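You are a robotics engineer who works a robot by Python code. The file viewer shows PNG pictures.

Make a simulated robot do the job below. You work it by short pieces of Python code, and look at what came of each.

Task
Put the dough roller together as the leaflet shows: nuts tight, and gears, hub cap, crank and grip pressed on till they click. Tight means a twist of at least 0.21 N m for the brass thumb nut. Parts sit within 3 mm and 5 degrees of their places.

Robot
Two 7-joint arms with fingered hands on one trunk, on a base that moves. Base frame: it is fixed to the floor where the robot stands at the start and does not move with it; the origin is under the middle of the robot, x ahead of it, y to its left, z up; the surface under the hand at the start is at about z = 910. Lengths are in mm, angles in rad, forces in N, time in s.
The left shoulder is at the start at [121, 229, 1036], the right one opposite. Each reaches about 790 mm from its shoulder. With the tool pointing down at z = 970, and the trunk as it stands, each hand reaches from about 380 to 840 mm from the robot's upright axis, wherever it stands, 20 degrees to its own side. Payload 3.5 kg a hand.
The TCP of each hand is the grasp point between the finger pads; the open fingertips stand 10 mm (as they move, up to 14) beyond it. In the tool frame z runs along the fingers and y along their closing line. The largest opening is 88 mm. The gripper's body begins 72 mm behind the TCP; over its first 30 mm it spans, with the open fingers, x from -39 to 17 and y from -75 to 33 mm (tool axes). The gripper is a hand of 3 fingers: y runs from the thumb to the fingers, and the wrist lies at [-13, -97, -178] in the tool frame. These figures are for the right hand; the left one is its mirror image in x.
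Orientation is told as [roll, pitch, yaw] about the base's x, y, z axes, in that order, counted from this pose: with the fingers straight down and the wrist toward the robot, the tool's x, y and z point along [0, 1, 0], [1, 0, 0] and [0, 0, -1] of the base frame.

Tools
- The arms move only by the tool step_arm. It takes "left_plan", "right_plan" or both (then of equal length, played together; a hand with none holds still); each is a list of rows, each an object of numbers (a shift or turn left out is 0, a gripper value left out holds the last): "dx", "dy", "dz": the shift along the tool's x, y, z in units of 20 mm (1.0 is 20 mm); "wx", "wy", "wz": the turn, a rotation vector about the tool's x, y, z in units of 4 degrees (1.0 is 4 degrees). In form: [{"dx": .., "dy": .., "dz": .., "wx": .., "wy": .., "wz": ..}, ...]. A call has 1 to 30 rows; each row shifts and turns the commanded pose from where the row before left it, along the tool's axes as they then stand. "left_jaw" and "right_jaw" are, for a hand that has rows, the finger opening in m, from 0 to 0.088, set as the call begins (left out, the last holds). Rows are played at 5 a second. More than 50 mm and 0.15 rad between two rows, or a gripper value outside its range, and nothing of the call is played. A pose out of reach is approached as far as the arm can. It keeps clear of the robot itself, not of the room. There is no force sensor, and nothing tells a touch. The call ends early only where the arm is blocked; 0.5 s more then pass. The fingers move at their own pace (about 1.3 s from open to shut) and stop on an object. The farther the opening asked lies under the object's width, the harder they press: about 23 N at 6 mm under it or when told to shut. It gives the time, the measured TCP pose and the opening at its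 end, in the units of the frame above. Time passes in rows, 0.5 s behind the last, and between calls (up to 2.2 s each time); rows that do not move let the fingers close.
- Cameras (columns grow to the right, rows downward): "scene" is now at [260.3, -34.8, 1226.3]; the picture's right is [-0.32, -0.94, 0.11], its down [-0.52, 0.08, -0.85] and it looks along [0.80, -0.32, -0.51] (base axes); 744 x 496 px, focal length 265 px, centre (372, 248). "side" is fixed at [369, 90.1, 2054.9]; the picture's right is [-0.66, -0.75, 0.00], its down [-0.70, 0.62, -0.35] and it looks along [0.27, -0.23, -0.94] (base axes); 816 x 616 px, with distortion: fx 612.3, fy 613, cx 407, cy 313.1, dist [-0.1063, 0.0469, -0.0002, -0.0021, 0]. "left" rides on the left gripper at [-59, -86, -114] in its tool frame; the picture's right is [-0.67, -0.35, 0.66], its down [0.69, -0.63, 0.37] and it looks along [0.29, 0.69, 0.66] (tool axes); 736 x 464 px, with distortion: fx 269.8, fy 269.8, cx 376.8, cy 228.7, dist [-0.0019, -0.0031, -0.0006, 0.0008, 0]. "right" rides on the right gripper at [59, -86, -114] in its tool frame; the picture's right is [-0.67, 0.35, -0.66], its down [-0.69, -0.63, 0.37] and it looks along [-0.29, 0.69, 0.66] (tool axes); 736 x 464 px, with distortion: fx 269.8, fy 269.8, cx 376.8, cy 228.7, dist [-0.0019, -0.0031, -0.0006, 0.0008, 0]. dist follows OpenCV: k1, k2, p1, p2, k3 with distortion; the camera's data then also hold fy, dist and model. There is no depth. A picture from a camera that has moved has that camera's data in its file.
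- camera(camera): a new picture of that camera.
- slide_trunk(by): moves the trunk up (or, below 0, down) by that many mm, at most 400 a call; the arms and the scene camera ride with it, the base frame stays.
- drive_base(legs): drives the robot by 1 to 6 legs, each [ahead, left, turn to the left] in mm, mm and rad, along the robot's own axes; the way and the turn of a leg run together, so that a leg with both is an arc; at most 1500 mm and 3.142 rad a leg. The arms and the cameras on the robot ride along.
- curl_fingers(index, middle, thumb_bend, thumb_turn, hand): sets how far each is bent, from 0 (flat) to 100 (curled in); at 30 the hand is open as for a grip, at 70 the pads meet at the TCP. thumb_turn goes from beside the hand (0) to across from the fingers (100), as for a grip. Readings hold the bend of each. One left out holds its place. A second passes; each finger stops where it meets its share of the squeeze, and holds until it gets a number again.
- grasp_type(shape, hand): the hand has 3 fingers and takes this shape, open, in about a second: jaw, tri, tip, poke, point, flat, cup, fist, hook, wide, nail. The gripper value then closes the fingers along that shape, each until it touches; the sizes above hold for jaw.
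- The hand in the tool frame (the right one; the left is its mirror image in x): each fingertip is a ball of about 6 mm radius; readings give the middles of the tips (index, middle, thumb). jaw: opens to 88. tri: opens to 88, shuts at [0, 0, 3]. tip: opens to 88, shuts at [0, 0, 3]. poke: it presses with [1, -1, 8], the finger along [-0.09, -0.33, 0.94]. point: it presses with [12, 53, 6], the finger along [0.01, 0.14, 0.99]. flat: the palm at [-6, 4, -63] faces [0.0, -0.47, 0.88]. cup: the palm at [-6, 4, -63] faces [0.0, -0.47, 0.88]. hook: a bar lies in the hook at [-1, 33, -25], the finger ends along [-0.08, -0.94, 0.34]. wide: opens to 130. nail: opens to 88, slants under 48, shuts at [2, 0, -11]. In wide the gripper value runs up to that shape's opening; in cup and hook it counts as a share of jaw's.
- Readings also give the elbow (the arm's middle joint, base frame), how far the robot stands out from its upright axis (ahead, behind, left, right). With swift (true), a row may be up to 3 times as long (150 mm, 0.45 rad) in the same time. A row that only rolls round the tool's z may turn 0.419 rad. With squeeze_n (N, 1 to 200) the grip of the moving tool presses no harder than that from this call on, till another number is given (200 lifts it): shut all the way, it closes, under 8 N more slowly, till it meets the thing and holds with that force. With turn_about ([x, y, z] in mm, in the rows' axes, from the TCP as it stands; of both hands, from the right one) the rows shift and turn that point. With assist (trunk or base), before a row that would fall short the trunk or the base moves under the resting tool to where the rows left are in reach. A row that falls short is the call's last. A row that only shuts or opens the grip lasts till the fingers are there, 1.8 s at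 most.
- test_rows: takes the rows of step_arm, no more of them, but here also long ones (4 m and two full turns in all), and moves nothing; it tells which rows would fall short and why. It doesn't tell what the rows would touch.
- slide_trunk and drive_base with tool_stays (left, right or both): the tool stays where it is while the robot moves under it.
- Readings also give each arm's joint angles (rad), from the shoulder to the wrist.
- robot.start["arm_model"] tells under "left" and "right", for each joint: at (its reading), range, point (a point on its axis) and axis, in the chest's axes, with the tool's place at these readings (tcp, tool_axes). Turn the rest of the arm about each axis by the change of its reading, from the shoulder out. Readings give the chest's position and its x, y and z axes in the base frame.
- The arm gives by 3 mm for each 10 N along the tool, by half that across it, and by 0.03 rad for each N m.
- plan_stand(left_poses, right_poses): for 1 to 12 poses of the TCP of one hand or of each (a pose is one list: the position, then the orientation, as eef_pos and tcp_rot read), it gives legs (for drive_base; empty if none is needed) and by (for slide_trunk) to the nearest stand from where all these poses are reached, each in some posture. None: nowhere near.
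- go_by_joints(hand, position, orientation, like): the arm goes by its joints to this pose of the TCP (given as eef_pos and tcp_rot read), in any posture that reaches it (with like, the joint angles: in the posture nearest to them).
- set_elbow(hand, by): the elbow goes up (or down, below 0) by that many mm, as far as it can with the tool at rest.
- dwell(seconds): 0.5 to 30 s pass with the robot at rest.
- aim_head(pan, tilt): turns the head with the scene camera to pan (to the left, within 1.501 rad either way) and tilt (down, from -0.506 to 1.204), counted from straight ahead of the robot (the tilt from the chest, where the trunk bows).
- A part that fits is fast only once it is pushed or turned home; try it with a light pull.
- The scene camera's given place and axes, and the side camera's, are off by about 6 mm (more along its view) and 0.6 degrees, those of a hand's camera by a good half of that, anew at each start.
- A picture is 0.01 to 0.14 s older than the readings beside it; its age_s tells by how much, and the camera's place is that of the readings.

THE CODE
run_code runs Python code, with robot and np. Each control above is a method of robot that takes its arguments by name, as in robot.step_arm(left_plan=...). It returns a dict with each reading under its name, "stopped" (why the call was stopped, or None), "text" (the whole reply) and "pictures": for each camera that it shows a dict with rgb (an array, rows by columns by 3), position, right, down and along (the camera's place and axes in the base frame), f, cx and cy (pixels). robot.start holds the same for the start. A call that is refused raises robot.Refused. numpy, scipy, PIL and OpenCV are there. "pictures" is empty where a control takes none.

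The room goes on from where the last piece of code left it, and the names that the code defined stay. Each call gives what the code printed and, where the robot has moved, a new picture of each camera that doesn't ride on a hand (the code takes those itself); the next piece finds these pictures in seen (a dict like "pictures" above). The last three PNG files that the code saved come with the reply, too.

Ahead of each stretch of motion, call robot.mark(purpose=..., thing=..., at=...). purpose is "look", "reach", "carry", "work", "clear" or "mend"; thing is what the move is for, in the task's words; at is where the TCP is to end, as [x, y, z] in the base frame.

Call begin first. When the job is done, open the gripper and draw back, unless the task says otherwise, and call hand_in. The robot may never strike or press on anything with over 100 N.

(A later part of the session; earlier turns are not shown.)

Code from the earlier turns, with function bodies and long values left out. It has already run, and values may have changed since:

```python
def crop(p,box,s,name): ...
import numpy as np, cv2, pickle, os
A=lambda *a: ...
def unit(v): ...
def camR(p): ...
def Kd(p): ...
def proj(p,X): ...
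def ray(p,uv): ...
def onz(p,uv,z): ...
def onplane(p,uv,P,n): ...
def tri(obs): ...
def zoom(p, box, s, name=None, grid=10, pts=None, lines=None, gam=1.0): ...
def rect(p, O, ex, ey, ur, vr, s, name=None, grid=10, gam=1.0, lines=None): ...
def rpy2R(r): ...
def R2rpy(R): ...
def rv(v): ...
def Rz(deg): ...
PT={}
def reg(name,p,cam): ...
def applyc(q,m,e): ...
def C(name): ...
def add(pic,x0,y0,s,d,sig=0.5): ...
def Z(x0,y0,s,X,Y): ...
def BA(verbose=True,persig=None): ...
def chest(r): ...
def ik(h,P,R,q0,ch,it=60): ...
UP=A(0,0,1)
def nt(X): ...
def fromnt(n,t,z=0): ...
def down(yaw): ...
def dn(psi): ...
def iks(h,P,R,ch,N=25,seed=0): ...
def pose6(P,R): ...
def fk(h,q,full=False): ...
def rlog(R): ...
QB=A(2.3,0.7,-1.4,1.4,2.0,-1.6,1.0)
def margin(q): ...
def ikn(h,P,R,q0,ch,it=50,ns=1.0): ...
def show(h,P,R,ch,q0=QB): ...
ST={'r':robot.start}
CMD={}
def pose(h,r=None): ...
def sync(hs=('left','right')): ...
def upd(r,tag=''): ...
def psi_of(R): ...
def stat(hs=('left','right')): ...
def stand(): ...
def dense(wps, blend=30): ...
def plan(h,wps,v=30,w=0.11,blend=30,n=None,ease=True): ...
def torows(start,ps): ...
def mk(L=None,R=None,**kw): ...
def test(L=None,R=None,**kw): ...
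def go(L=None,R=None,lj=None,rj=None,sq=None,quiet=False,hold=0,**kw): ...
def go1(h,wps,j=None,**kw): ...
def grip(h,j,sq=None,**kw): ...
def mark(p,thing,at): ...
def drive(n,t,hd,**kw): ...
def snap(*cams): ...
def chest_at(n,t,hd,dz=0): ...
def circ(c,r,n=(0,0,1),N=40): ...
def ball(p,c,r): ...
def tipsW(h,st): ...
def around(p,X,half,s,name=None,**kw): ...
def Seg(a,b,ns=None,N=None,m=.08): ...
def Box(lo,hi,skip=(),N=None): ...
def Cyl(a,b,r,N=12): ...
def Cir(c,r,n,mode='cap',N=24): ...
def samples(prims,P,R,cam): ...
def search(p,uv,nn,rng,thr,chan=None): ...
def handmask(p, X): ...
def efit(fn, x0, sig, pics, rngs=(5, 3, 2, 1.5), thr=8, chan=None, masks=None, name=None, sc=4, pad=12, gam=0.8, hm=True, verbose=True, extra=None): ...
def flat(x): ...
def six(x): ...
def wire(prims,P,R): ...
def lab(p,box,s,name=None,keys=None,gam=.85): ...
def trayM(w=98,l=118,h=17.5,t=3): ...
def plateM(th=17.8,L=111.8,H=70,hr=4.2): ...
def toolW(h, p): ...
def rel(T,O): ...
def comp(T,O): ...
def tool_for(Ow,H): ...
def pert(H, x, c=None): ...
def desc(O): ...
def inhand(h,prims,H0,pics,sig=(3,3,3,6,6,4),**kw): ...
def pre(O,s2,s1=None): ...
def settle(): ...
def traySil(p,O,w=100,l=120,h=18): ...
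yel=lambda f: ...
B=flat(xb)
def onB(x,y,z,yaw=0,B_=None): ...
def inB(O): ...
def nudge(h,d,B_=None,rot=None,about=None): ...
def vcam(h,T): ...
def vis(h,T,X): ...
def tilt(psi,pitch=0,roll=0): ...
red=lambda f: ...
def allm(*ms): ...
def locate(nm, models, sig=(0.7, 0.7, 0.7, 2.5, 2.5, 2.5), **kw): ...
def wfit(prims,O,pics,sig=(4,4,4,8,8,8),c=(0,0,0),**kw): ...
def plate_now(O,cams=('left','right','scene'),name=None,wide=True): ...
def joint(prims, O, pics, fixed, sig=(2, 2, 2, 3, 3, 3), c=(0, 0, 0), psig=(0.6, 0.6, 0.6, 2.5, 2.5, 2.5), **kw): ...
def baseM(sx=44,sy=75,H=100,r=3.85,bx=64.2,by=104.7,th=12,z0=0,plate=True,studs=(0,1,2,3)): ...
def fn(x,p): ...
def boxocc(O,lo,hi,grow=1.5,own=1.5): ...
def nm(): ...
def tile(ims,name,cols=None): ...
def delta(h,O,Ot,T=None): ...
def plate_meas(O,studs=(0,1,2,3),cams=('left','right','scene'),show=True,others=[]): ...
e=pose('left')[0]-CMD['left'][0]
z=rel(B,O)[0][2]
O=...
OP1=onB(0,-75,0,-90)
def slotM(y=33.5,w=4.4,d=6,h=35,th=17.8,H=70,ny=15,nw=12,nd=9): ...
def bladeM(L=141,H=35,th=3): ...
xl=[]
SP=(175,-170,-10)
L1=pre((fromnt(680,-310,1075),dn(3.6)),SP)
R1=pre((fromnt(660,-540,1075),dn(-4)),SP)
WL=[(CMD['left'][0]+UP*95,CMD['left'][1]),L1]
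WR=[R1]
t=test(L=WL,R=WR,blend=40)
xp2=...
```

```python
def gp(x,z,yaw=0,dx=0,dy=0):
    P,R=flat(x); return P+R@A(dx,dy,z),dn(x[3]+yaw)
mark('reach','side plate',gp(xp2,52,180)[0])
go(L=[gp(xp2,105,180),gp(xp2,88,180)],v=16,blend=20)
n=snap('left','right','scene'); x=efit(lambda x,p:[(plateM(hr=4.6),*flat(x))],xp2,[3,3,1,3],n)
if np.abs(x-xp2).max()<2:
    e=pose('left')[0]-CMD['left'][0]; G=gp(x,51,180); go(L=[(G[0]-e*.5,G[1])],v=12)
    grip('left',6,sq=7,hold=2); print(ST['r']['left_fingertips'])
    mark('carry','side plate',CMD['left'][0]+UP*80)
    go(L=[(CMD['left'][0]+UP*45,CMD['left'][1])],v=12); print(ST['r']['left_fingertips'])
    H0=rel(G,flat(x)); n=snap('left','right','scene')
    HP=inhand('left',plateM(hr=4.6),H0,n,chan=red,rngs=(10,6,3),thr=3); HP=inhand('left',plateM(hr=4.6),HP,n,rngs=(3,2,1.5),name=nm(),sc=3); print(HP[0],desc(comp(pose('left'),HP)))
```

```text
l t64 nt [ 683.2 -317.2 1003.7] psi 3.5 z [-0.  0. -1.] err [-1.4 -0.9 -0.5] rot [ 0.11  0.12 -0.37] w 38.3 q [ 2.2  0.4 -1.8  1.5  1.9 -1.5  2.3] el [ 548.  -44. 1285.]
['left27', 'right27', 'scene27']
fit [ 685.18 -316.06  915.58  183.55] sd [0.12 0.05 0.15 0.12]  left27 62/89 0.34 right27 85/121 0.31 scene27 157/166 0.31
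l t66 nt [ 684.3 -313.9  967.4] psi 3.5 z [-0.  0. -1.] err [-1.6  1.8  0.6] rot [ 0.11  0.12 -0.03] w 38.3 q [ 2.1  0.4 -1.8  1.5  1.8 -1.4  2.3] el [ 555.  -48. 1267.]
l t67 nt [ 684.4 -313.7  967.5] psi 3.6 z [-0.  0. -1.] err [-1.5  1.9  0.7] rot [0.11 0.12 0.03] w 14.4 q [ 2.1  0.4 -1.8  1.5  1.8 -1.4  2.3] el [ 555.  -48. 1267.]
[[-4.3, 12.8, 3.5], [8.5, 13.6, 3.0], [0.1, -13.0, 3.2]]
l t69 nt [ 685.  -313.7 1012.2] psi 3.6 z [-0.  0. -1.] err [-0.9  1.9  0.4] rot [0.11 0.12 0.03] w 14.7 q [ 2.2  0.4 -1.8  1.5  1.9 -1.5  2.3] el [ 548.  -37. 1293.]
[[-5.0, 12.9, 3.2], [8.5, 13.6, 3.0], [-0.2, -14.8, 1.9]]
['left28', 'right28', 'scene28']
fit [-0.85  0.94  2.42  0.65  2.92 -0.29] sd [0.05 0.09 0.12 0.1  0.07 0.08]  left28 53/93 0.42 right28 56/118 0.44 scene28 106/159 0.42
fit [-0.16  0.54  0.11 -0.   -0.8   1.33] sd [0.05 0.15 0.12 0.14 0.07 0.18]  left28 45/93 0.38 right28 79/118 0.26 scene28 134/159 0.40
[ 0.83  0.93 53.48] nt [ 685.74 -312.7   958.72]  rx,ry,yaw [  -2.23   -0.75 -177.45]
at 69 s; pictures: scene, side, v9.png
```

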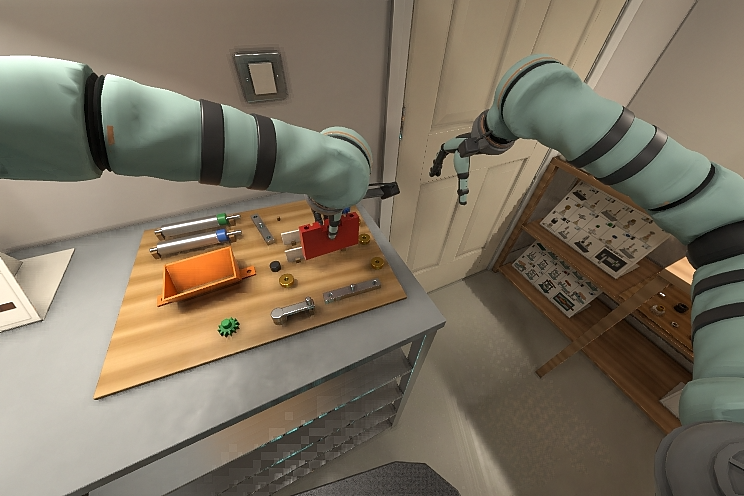

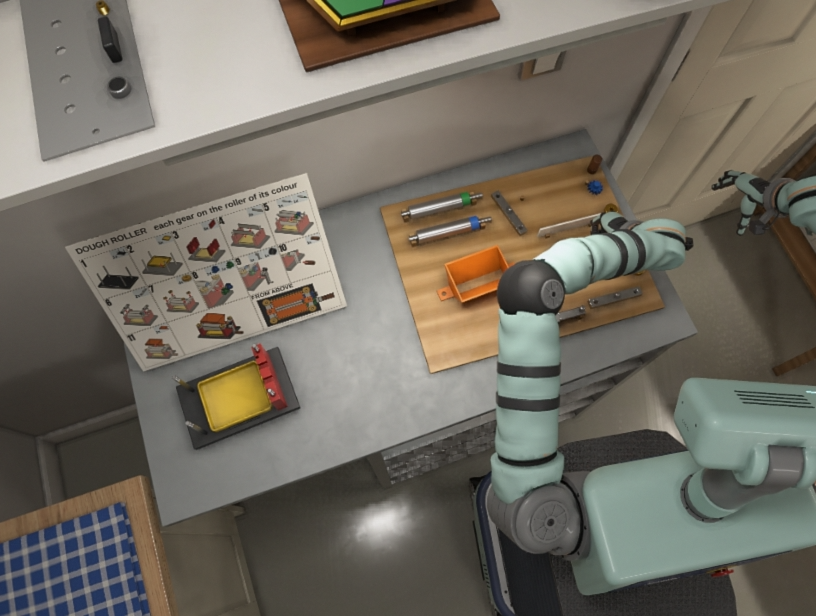

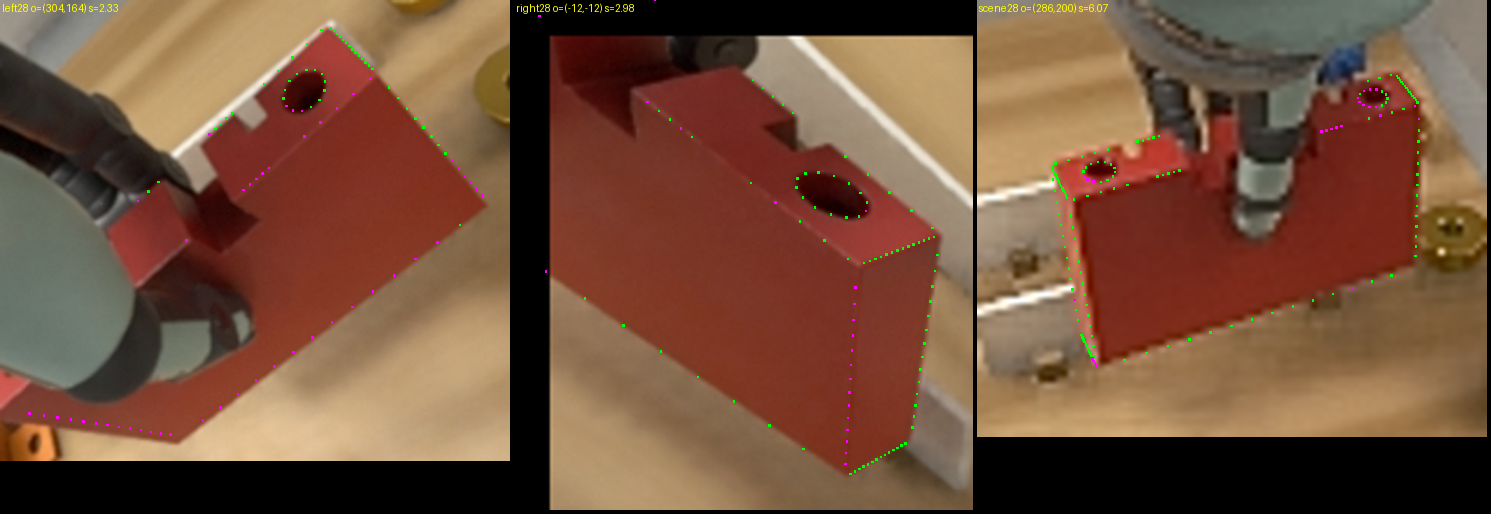

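```python
def marg(h,T,s): q,e,pts=ikn(h,*T,QB,chest_at(*s,120)); return round(margin(q),2) if e<1 else -round(e)
for s in[(178,285,10),(178,320,0),(178,320,10),(178,290,0),(178,330,20),(150,320,5)]:
    print(s,[marg(h,(fromnt(n_,t,z),dn(ps)),s) for h,n_,t,z,ps in[('left',657,520,1095,-85),('left',657,520,975,-85),('right',694,447,985,3),('right',628,443,1040,3),('left',628,443,1040,3)]])
SA=(178,315,5)
L1=pre((fromnt(640,545,1105),dn(-60)),SA); print(nt(L1[0]))
xl1=xl[0][:4].copy(); xl1[2]=915.8
WL=[(fromnt(680,-270,1075),dn(-5)),L1]; WR=[(fromnt(700,-460,1070),dn(-4)),gp(xl1,95),gp(xl1,62)]
t=test(L=WL,R=WR,blend=50)
```

```text
(178, 285, 10) [np.float64(0.14), np.float64(0.32), np.float64(0.82), np.float64(0.63), np.float64(0.39)]
(178, 320, 0) [np.float64(0.16), np.float64(0.37), np.float64(0.7), np.float64(0.76), np.float64(0.26)]
(178, 320, 10) [np.float64(0.19), np.float64(0.37), np.float64(0.79), np.float64(0.61), np.float64(0.43)]
(178, 290, 0) [np.float64(0.12), np.float64(0.31), np.float64(0.59), np.float64(0.68), np.float64(0.22)]
(178, 330, 20) [np.float64(0.21), np.float64(0.37), np.float64(0.64), np.float64(0.46), np.float64(0.62)]
(150, 320, 5) [np.float64(0.17), np.float64(0.35), np.float64(0.8), np.float64(0.78), np.float64(0.45)]
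[ 676.57  -70.57 1105.  ]
test 16 rows: every row is in reach
left fingertips at the last pose, as now bent (base frame): [[598.0, -324.0, 1102.0], [611.0, -327.0, 1102.0], [606.0, -298.0, 1103.0]]
right fingertips at the last pose, as now bent (base frame): [[659.0, -583.0, 976.0], [653.0, -595.0, 975.0], [565.0, -544.0, 976.0]]
at 69 s; pictures: scene, side
```

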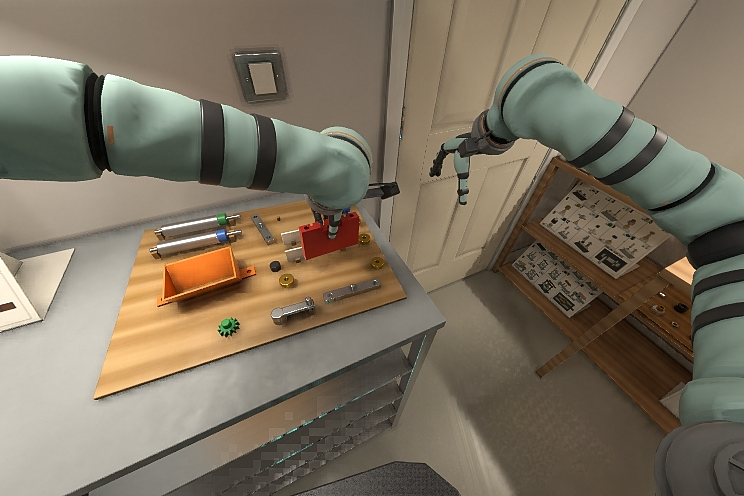

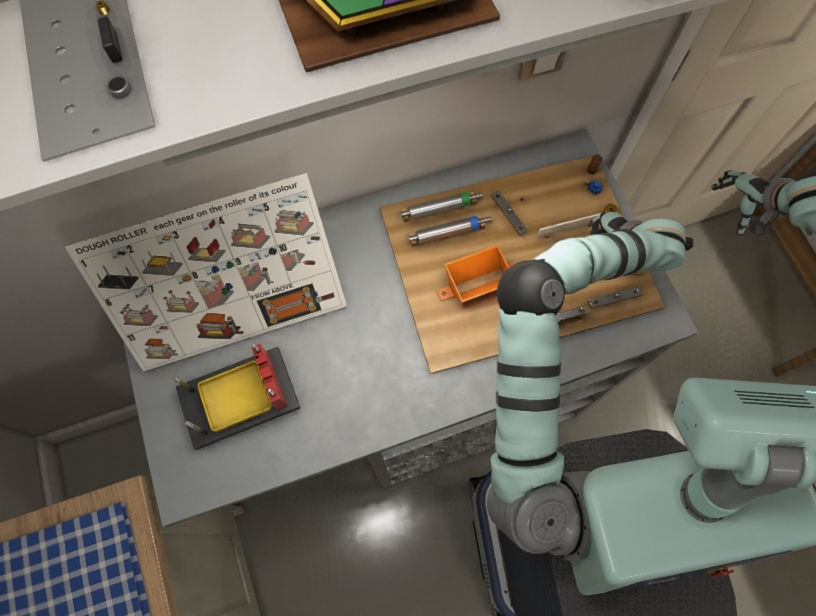

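```python
mark('reach','scraper',gp(xl1,23)[0])
go(L=WL,R=WR,blend=50,v=24,rj=26)
n=snap('right','left','scene')
x=efit(lambda x,p:[(bladeM(141,x[4],3.2),*flat(x))],[*xl1,35],[3,3,1,2,2],n,name=nm(),sc=3,rngs=(4,3,2,1.5))
```

```text
l t73 nt [ 675.9  -70.5 1102.2] psi -76.3 z [ 0.   -0.01 -1.  ] err [-0.6  0.  -2.8] rot [-0.29 -0.01 -0.09] w 14.7 q [ 1.8  1.4 -1.3  1.9  2.4 -1.2 -0. ] el [ 492.  258. 1248.]
r t73 nt [ 775.4 -302.6  977.9] psi -4.1 z [-0. -0. -1.] err [ 1.  -0.9  0.1] rot [-0.23  0.02 -0.12] w 25.8 q [ 1.5  0.5 -1.   1.4  1.3 -1.7  1.5] el [ 480. -515. 1106.]
['right29', 'left29', 'scene29']
fit [ 774.55 -301.33  919.62   -4.12   32.22] sd [0.15 0.08 0.4  0.13 0.29]  right29 46/54 0.23 left29 15/44 0.49 scene29 57/66 0.24
at 73 s; pictures: scene, side, v10.png
```

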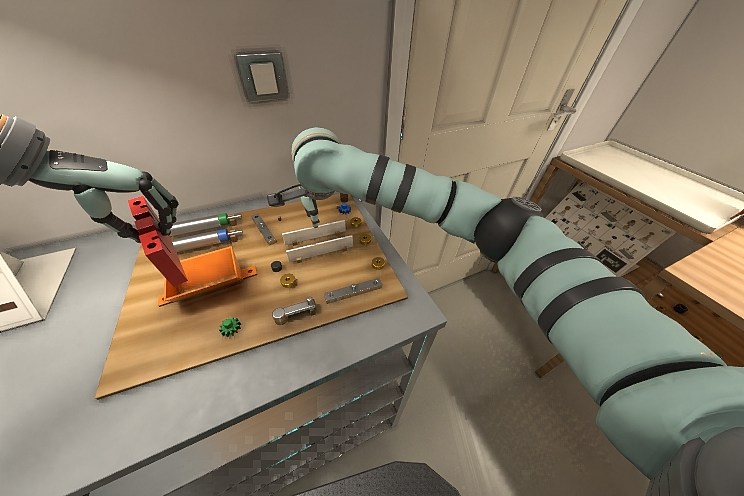

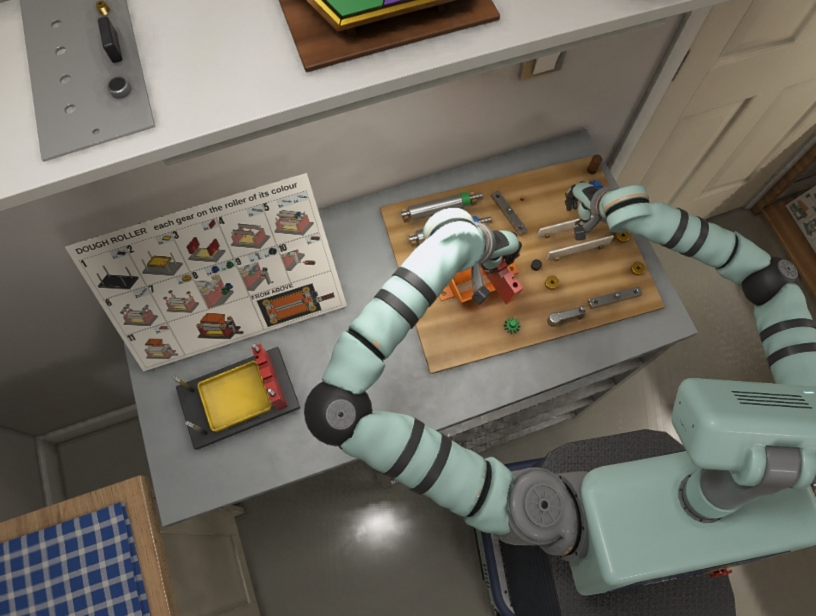

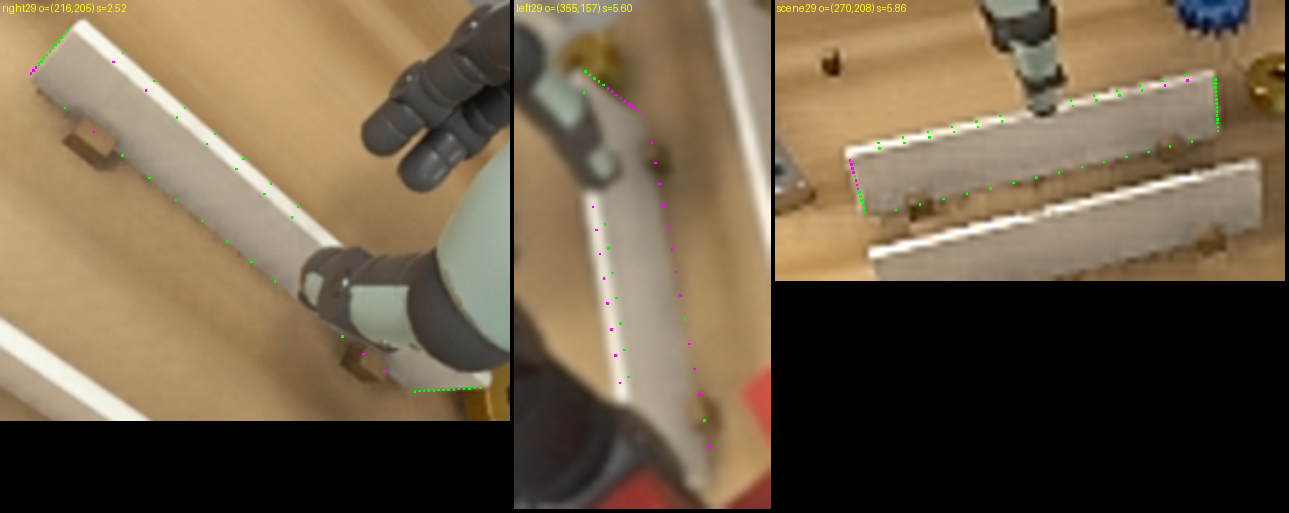

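```python
xl1=A(774.5,-301.5,919,-4.1)
G=gp(xl1,22); go(R=[G],v=12)
grip('right',0,sq=6,hold=2); print(ST['r']['right_fingertips'])
mark('carry','scraper',CMD['right'][0]+UP*80)
go(R=[(CMD['right'][0]+UP*40,CMD['right'][1])],v=10); print(ST['r']['right_fingertips'])
n=snap('right','left','scene')
HB=inhand('right',bladeM(141,32.3,3.2),rel(G,flat(xl1)),[n[0],n[2]],rngs=(8,5,3,2,1.5),name=nm(),sc=4); print(HB[0],desc(comp(pose('right'),HB)))
```

```text
r t75 nt [ 776.1 -303.4  941. ] psi -4.1 z [-0. -0. -1.] err [ 1.6 -1.9  0. ] rot [-0.23  0.02  0.  ] w 25.8 q [ 1.4  0.5 -1.   1.4  1.3 -1.6  1.5] el [ 478. -516. 1088.]
r t77 nt [ 776.4 -303.   940.7] psi -4.1 z [-0. -0. -1.] err [ 1.9 -1.5 -0.3] rot [-0.23  0.02  0.  ] w 1.0 q [ 1.4  0.5 -1.   1.4  1.2 -1.6  1.5] el [ 474. -514. 1084.]
[[5.0, 5.0, 4.4], [-8.4, 6.3, 2.7], [1.3, -6.6, 1.9]]
r t79 nt [ 775.1 -304.3  980.6] psi -4.1 z [-0. -0. -1.] err [ 0.6 -2.8 -0.4] rot [-0.23  0.02  0.  ] w 0.6 q [ 1.5  0.5 -1.   1.4  1.3 -1.7  1.5] el [ 482. -514. 1106.]
[[5.4, 5.1, 2.3], [-8.4, 6.3, 2.7], [1.3, -6.6, 1.9]]
['right30', 'left30', 'scene30']
fit [ 2.01 -1.57 -1.78  2.86  0.32 -0.62] sd [0.1  0.28 0.36 0.37 0.31 0.22]  right30 46/52 0.24 scene30 57/64 0.23
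[ 2.12 -2.67 20.19] nt [ 772.54 -302.05  960.4 ]  rx,ry,yaw [ 0.1   2.87 -3.48]
at 79 s; pictures: scene, side, v11.png
```

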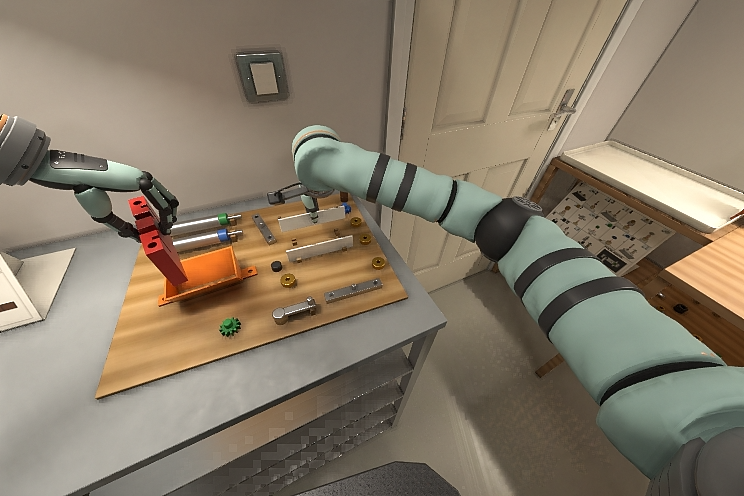

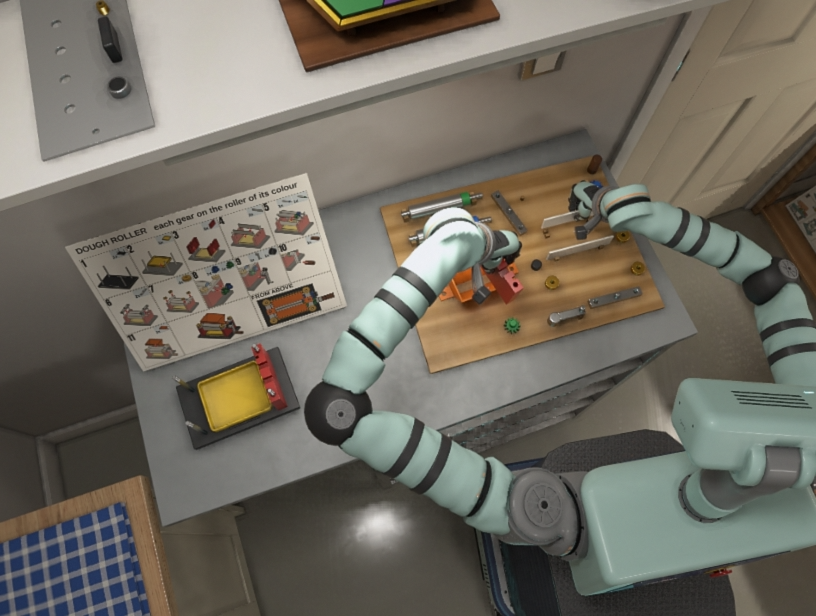

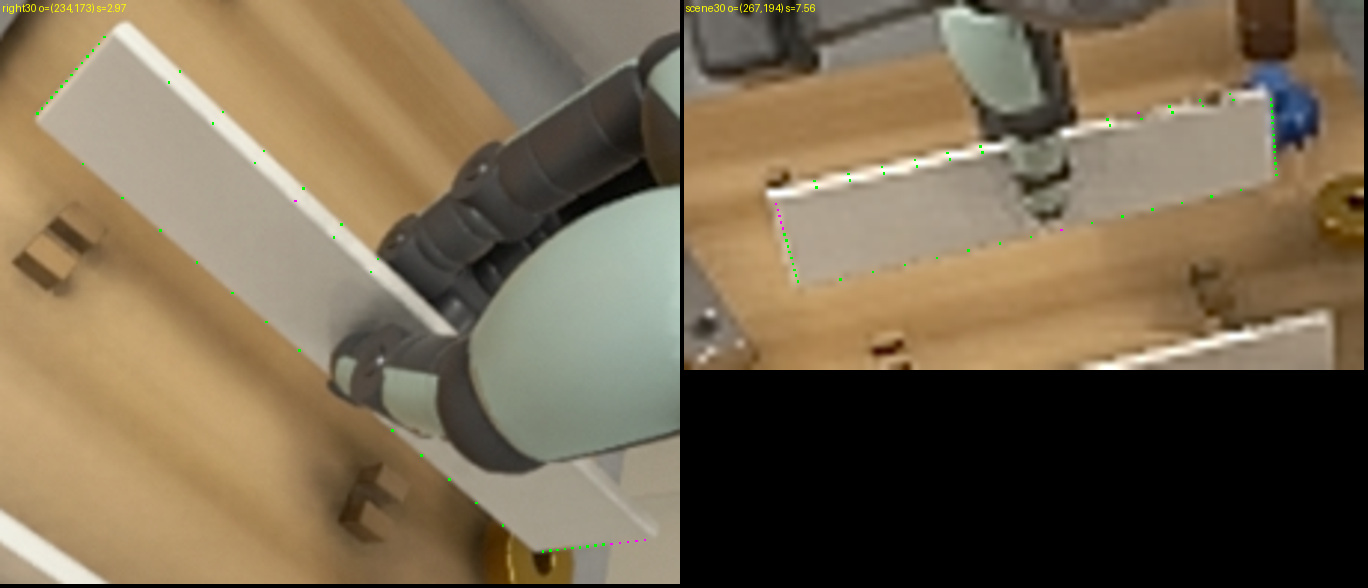

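```python
VR=(fromnt(665,335,1072),tilt(25,15)); vis('right',VR,[onB(-44,75,100)[0],onB(44,75,100)[0],onB(-44,75,0)[0],onB(0,75,170)[0]])
R1=pre(VR,SA); print(nt(R1[0]))
mark('carry','side plate and scraper',onB(0,75,165)[0])
go(R=[(CMD['right'][0]+UP*40,CMD['right'][1]),R1],v=22,blend=50)
drive(*SA); settle()
n=snap('left','scene')
HP=inhand('left',plateM(hr=4.6),HP,n,chan=red,rngs=(14,10,6,3),thr=3); HP=inhand('left',plateM(hr=4.6),HP,n,rngs=(3,2,1.5),name=nm(),sc=3); print(HP[0],desc(comp(pose('left'),HP)))
TL=tool_for(onB(0,75,106,90),HP); print(nt(TL[0]),psi_of(TL[1])); test(L=[(TL[0]+UP*14,TL[1]),TL])
```

```text
right cam [ 538.  345. 1161.] px [[84.0, 67.0], [227.0, 99.0], [53.0, 177.0], [217.0, -7.0]] d [233. 277. 303. 222.]
[ 641.98 -279.21 1072.  ]
r t82 nt [ 643.8 -279.3 1069.7] psi 8.4 z [ 0.25  0.04 -0.97] err [ 1.8 -0.1 -2.3] rot [-0.03  0.22 -0.4 ] w 1.0 q [ 1.5  0.8 -0.9  2.2  1.4 -1.9  1.8] el [ 449. -582. 1135.]
stand [173.34 311.63   6.16]
['left31', 'scene31']
fit [ 0.61 -3.8   0.46 -0.13  3.8   0.86] sd [0.05 0.05 0.08 0.09 0.1  0.06]  left31 64/93 0.28 scene31 130/144 0.30
fit [ 0.15 -0.14  0.05  0.17 -0.26 -0.2 ] sd [0.05 0.05 0.08 0.09 0.1  0.06]  left31 90/94 0.27 scene31 136/147 0.31
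[ 4.87 -3.04 53.83] nt [ 632.69  552.01 1050.65]  rx,ry,yaw [ -5.49  -0.59 119.07]
[ 657.73  517.81 1083.77] -85.41719942867385
test 7 rows: every row is in reach
left fingertips at the last pose, as now bent (base frame): [[793.0, 235.0, 1080.0], [808.0, 229.0, 1080.0], [807.0, 258.0, 1080.0]]
at 86 s; pictures: scene, side, v12.png
```

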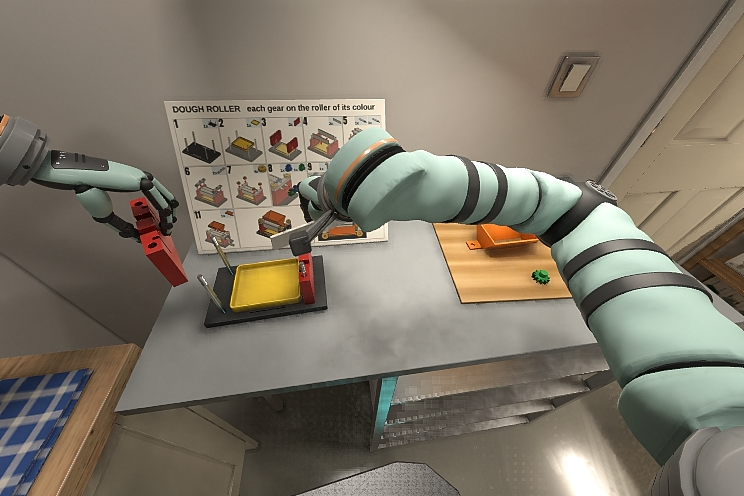

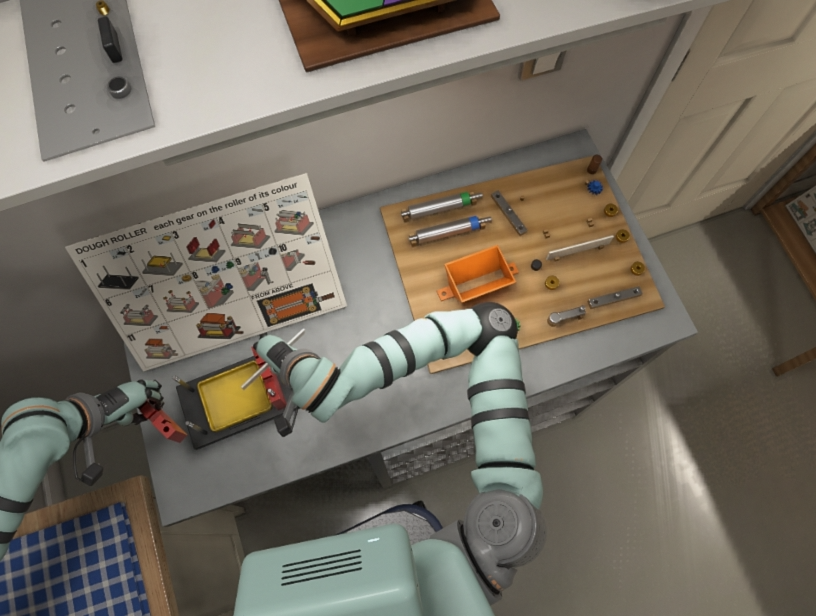

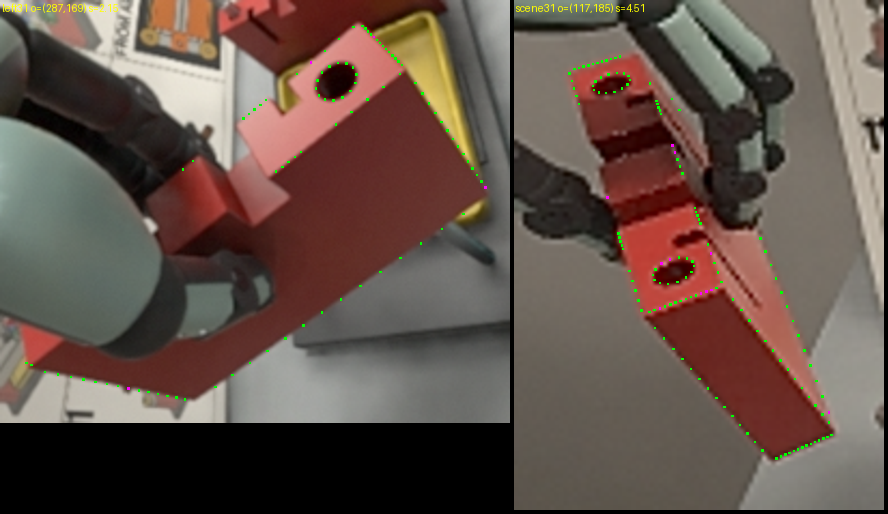

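```python
go(L=[(TL[0]+UP*14,TL[1]),TL],v=14,w=.09,blend=20)
mP1=boxocc(OP1,(-9,-56,0),(9,56,70),own=0)
O,n=plate_meas(onB(0,75,106,90),others=[mP1])
```

```text
l t89 nt [ 658.3  520.5 1083.9] psi -85.5 z [-0.09 -0.02 -0.99] err [0.6 2.7 0.1] rot [-0.07 -0.24 -0.09] w 12.6 q [ 1.7  1.2 -1.2  1.5  2.8 -1.6 -0.4] el [ 430.  764. 1217.]
['left32', 'right32', 'scene32']
 per {'left32': [-0.7, -0.2, -0.4, -0.6, 1.6, 0.3], 'right32': [-0.1, -0.0, -0.1, 0.8, 0.2, -1.3], 'scene32': [-0.4, 0.1, 0.4, -0.9, 0.8, -0.3]}
inB [ -1.08  76.92 106.28] rx,ry,yaw [-1.26  0.02 90.1 ]
at 89 s; pictures: scene, side, v13.png
```

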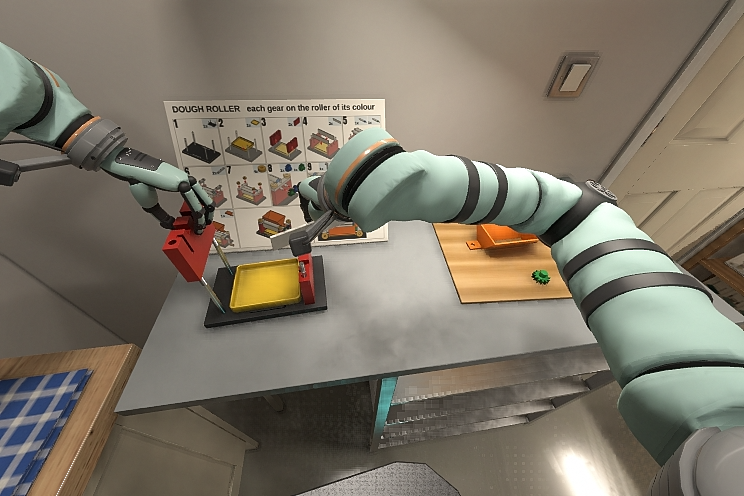

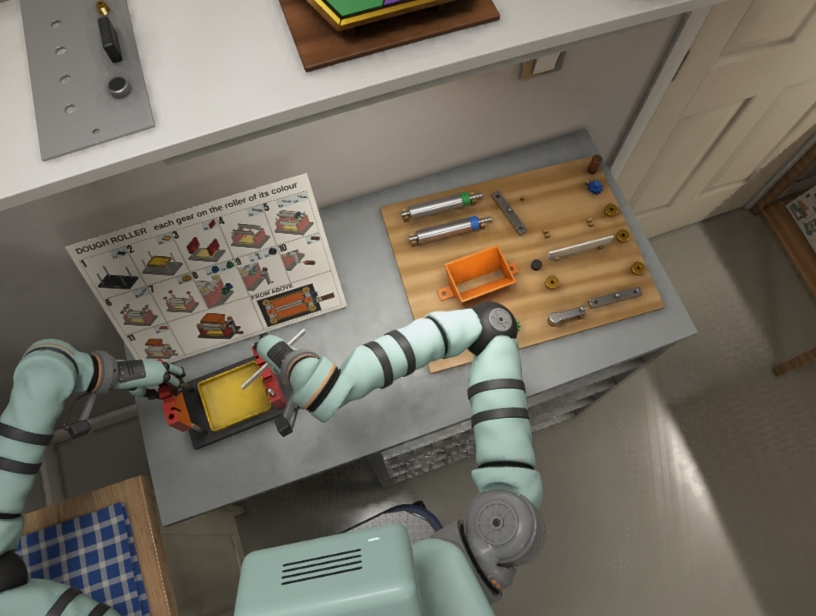

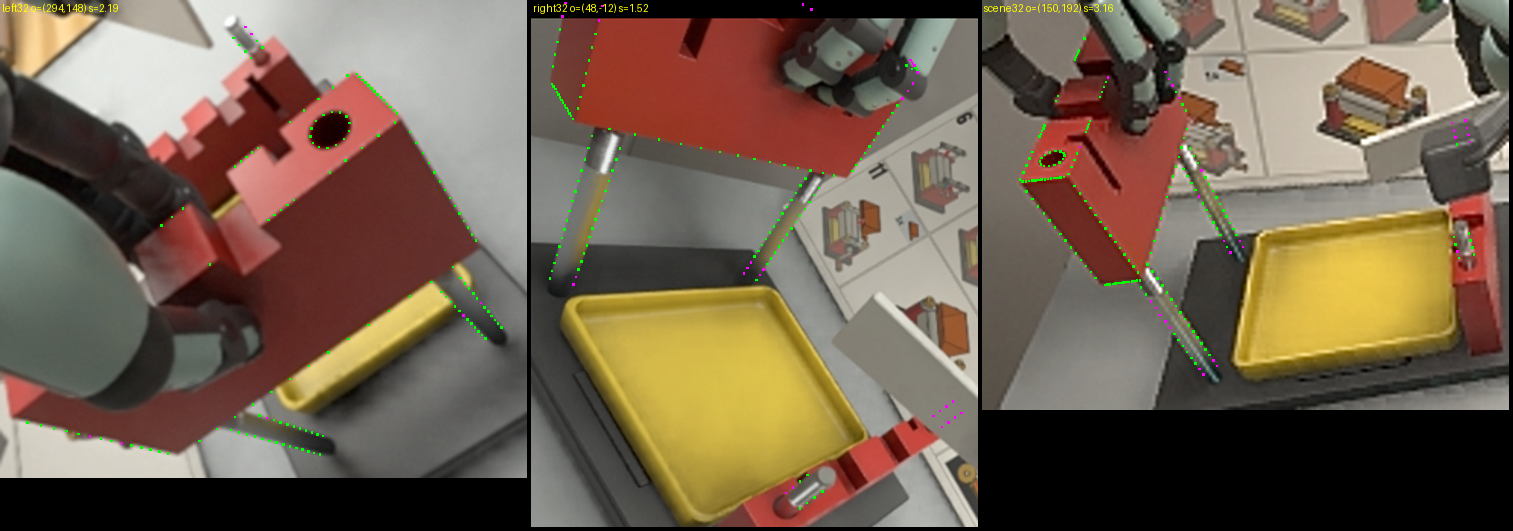

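```python
for z in (102.5,101.5,101):
    go(L=[delta('left',O,onB(0,75,z,90))],v=2.5,w=.03)
    O,n=plate_meas(onB(0,75,z,90),show=False,others=[mP1]); e=rel(B,O)[0]-A(0,75,z)
    if np.abs(e[:2]).max()<1.0: break
if np.abs(e[:2]).max()<1.0:
    go(L=[delta('left',O,onB(0,75,100.3,90)),delta('left',O,onB(0,75,94,90))],v=2.5,w=.03,blend=0)
    O,n=plate_meas(onB(0,75,94,90),others=[mP1])
```

```text
l t90 nt [ 661.1  519.4 1079.8] psi -85.5 z [-0.11 -0.02 -0.99] err [ 1.   3.4 -0.1] rot [-0.06 -0.41  0.05] w 12.6 q [ 1.7  1.1 -1.2  1.5  2.8 -1.6 -0.4] el [ 437.  764. 1216.]
['left33', 'right33', 'scene33']
 per {'left33': [-1.4, 0.0, -0.3, -0.5, 4.2, -0.4], 'right33': [-0.1, 0.0, -0.1, 0.5, 0.5, -1.3], 'scene33': [-0.3, 0.1, 0.3, -0.5, 0.8, -0.7]}
inB [  1.22  75.36 102.83] rx,ry,yaw [-0.7  -0.16 90.03]
l t91 nt [ 660.1  517.  1079.9] psi -85.5 z [-0.13 -0.03 -0.99] err [0.5 1.3 1.3] rot [-0.23 -0.04  0.01] w 12.5 q [ 1.7  1.1 -1.2  1.5  2.8 -1.6 -0.4] el [ 437.  760. 1215.]
['left34', 'right34', 'scene34']
 per {'left34': [-1.0, 0.3, -0.7, 0.5, 1.5, -0.1], 'right34': [-0.2, -0.0, 0.1, 0.8, 0.1, -1.7], 'scene34': [-0.4, -0.0, 0.5, -0.2, 0.8, -0.7]}
inB [ -1.18  74.47 101.42] rx,ry,yaw [-0.08 -0.17 90.04]
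l t91 nt [ 662.1  520.  1078.7] psi -85.5 z [-0.13 -0.02 -0.99] err [1.4 3.5 0.6] rot [ 0.06 -0.16  0.1 ] w 14.7 q [ 1.7  1.1 -1.2  1.5  2.8 -1.6 -0.4] el [ 437.  757. 1215.]
['left35', 'right35', 'scene35']
 per {'left35': [-0.6, 0.9, -0.6, 2.7, 0.4, 0.9], 'right35': [-0.2, -0.1, 0.2, 0.8, -0.0, -1.0], 'scene35': [-0.3, -0.0, 0.4, -0.2, 0.6, -0.9]}
inB [  0.93  74.65 101.78] rx,ry,yaw [ 0.04  1.59 89.76]
l t93 nt [ 662.3  518.8 1070.7] psi -85.5 z [-0.13  0.   -0.99] err [2.4 3.5 0.4] rot [-0.09 -0.19 -0.14] w 14.8 q [ 1.7  1.1 -1.2  1.5  2.8 -1.6 -0.4] el [ 439.  761. 1214.]
['left36', 'right36', 'scene36']
 per {'left36': [-0.8, 0.1, -0.2, 1.2, 2.8, -1.2], 'right36': [-0.2, 0.1, -0.1, -0.5, 0.5, -1.0], 'scene36': [-0.3, 0.1, 0.2, -0.7, 1.2, -0.4]}
inB [ 0.58 75.25 93.77] rx,ry,yaw [-0.04  0.16 89.8 ]
at 93 s; pictures: scene, side, v14.png
```

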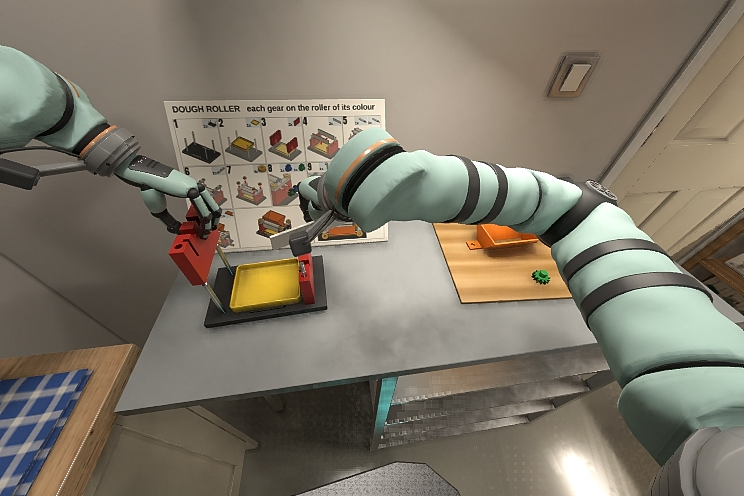

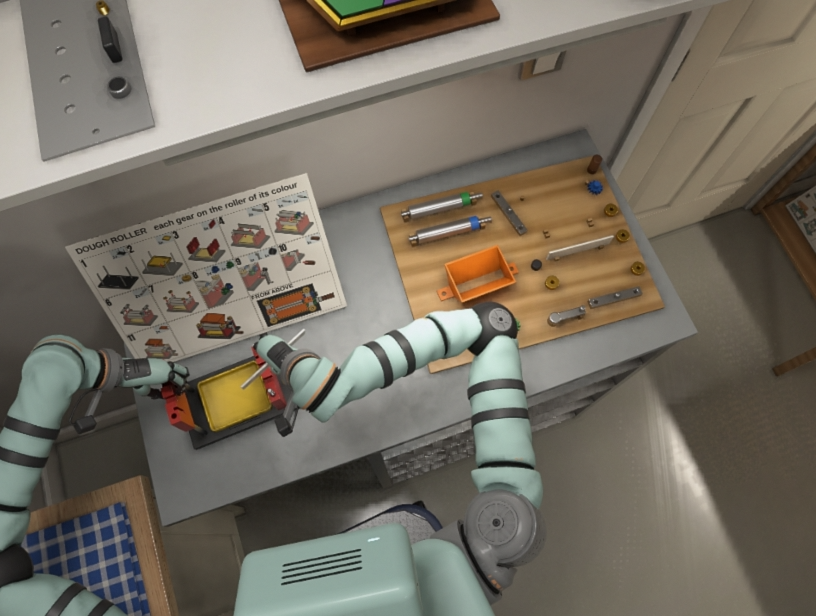

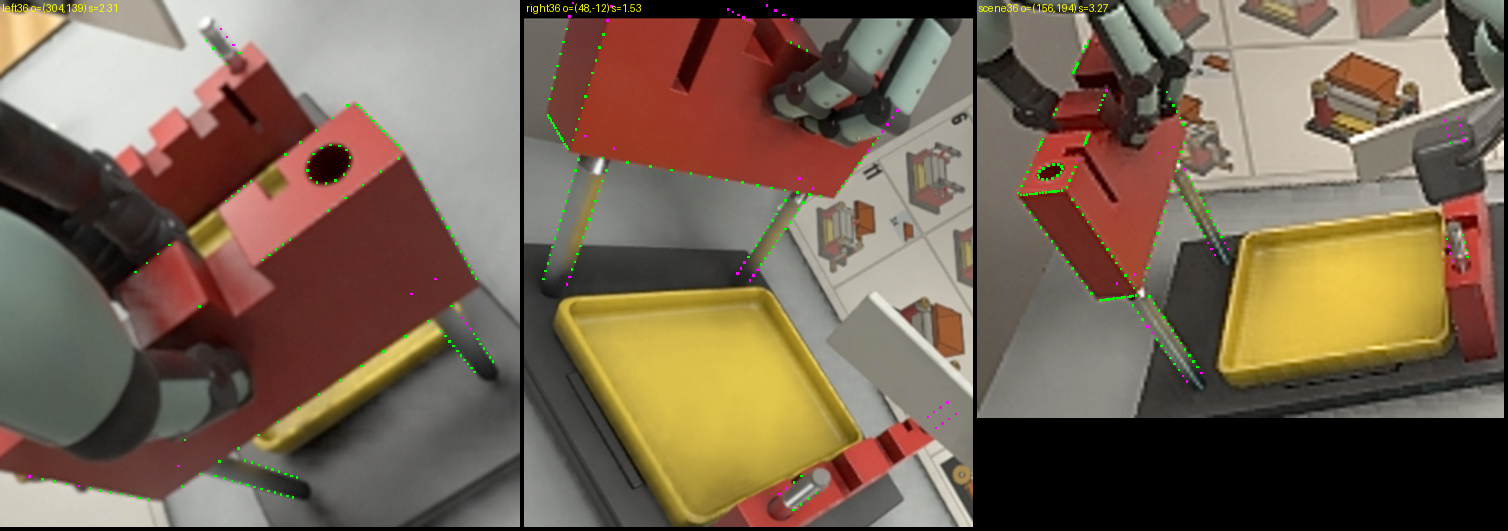

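```python
go(L=[nudge('left',(-.4,-.2,-8)),nudge('left',(-.4,-.2,-50))],v=8,blend=6)
e=pose('left')[0]-CMD['left'][0]
if e[2]<2.2:
    go(L=[nudge('left',(0,0,-44))],v=9)
    O,n=plate_meas(onB(0,75,0,90),others=[mP1])
    if rel(B,O)[0][2]<2:
        mark('clear','side plate',CMD['left'][0]+UP*80); go(L=[nudge('left',(0,0,-.3))],lj=40)
```

```text
l t95 nt [ 660.3  518.1 1021.2] psi -85.5 z [-0.13  0.   -0.99] err [0.8 3.  0.9] rot [-0.09 -0.19 -0.14] w 15.2 q [ 1.6  1.1 -1.2  1.5  2.7 -1.5 -0.4] el [ 439.  767. 1189.]
l t96 nt [660.8 518.6 976.6] psi -85.5 z [-0.13  0.   -0.99] err [1.4 3.5 0.3] rot [-0.09 -0.19 -0.14] w 15.5 q [ 1.5  1.1 -1.2  1.5  2.6 -1.4 -0.5] el [ 441.  768. 1163.]
['left37', 'right37', 'scene37']
 per {'left37': [-1.3, -0.2, -0.3, 2.5, 2.4, -0.1], 'right37': [-0.1, 0.2, 0.2, -1.7, -1.3, 0.7], 'scene37': [-0.2, -0.1, 0.1, -0.6, 0.6, -0.3]}
inB [ 0.16 74.68  0.41] rx,ry,yaw [-0.18 -0.36 90.28]
l t98 nt [662.2 518.  975.6] psi -85.5 z [-0.13  0.   -0.99] err [ 2.8  2.9 -0.4] rot [-0.1  -0.08 -0.14] w 38.3 q [ 1.5  1.1 -1.2  1.5  2.6 -1.4 -0.5] el [ 441.  768. 1163.]
at 98 s; pictures: scene, side, v15.png
```

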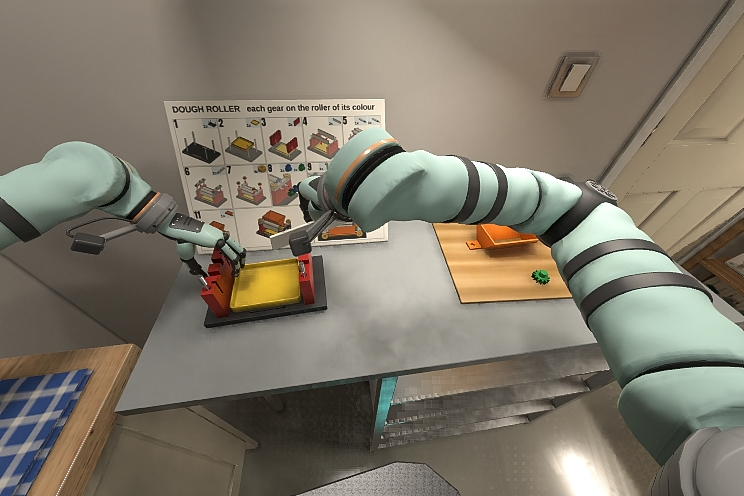

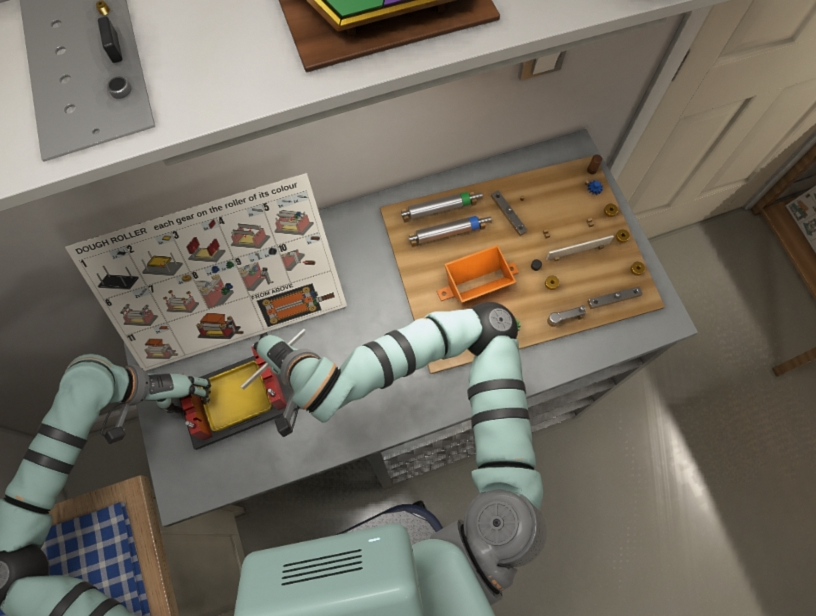

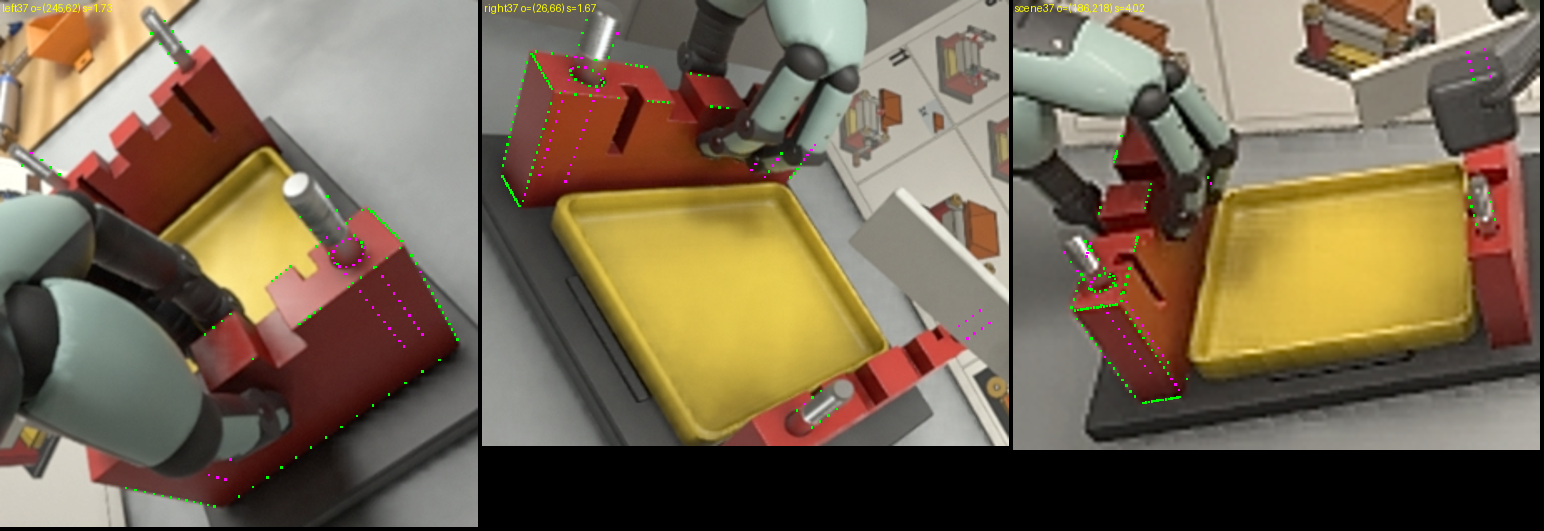

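```python
OP2=onB(0,75,0,90)
VL=(fromnt(705,635,1045),tilt(-42,12))
vis('left',VL,[onB(33,-70,70)[0],onB(33,70,70)[0],onB(-33,-70,70)[0],onB(-33,70,70)[0],onB(33,70,110)[0]])
WL=[(CMD['left'][0]+UP*75,CMD['left'][1]),VL]
n=snap('right'); HB=inhand('right',bladeM(141,32.3,3.2),HB,n,rngs=(8,5,3,2,1.5),sig=(1,1,1,3,3,3)); print(HB[0])
T2=tool_for(onB(33.2,0,77),HB); WR=[(T2[0]+UP*55,T2[1]),T2]
t=test(L=WL,blend=40); t2=test(R=WR,blend=40)
if t.startswith('every') and t2.startswith('every'):
    go(L=WL,blend=40,v=24)
    mark('carry','scraper',tool_for(onB(33.2,0,37),HB)[0]); go(R=WR,blend=40,v=20)
    n=snap('left','right','scene','side')
    tile([zoom(C(n[0]),(250,0,736,464),1.7,grid=0),zoom(C(n[1]),(0,0,486,464),1.7,grid=0)],nm())
```

```text
left cam [ 590.  662. 1136.] px [[525.0, 42.0], [502.0, 157.0], [616.0, -12.0], [619.0, 121.0], [473.0, 120.0]] d [336. 227. 324. 209. 204.]
['right38']
fit [0.65 0.19 0.55 0.   1.37 0.2 ] sd [0.09 0.27 0.43 0.31 0.33 0.24]  right38 51/53 0.23
[ 3.27 -2.48 20.69]
test 12 rows: every row is in reach
left fingertips at the last pose, as now bent (base frame): [[896.0, 311.0, 1047.0], [909.0, 317.0, 1047.0], [879.0, 359.0, 1037.0]]
test 8 rows: every row is in reach
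right fingertips at the last pose, as now bent (base frame): [[817.0, 164.0, 1020.0], [812.0, 150.0, 1020.0], [804.0, 163.0, 1020.0]]
l t101 nt [ 706.9  636.  1044.3] psi -42.2 z [ 0.15 -0.14 -0.98] err [ 1.9  1.  -0.7] rot [-0.06 -0.07 -0.2 ] w 38.6 q [ 1.4  1.5 -1.2  1.7  2.3 -0.9 -0.2] el [ 340.  830. 1199.]
r t103 nt [ 693.9  445.5 1022.8] psi 2.5 z [ 0.06 -0.03 -1.  ] err [-1.6  1.1  1.2] rot [-0.02 -0.23  0.1 ] w 0.7 q [ 1.7  0.4 -1.2  1.5  1.6 -2.1  2.2] el [ 570.  143. 1161.]
['left39', 'right39', 'scene39', 'side39']
at 103 s; pictures: scene, side, v16.png
```

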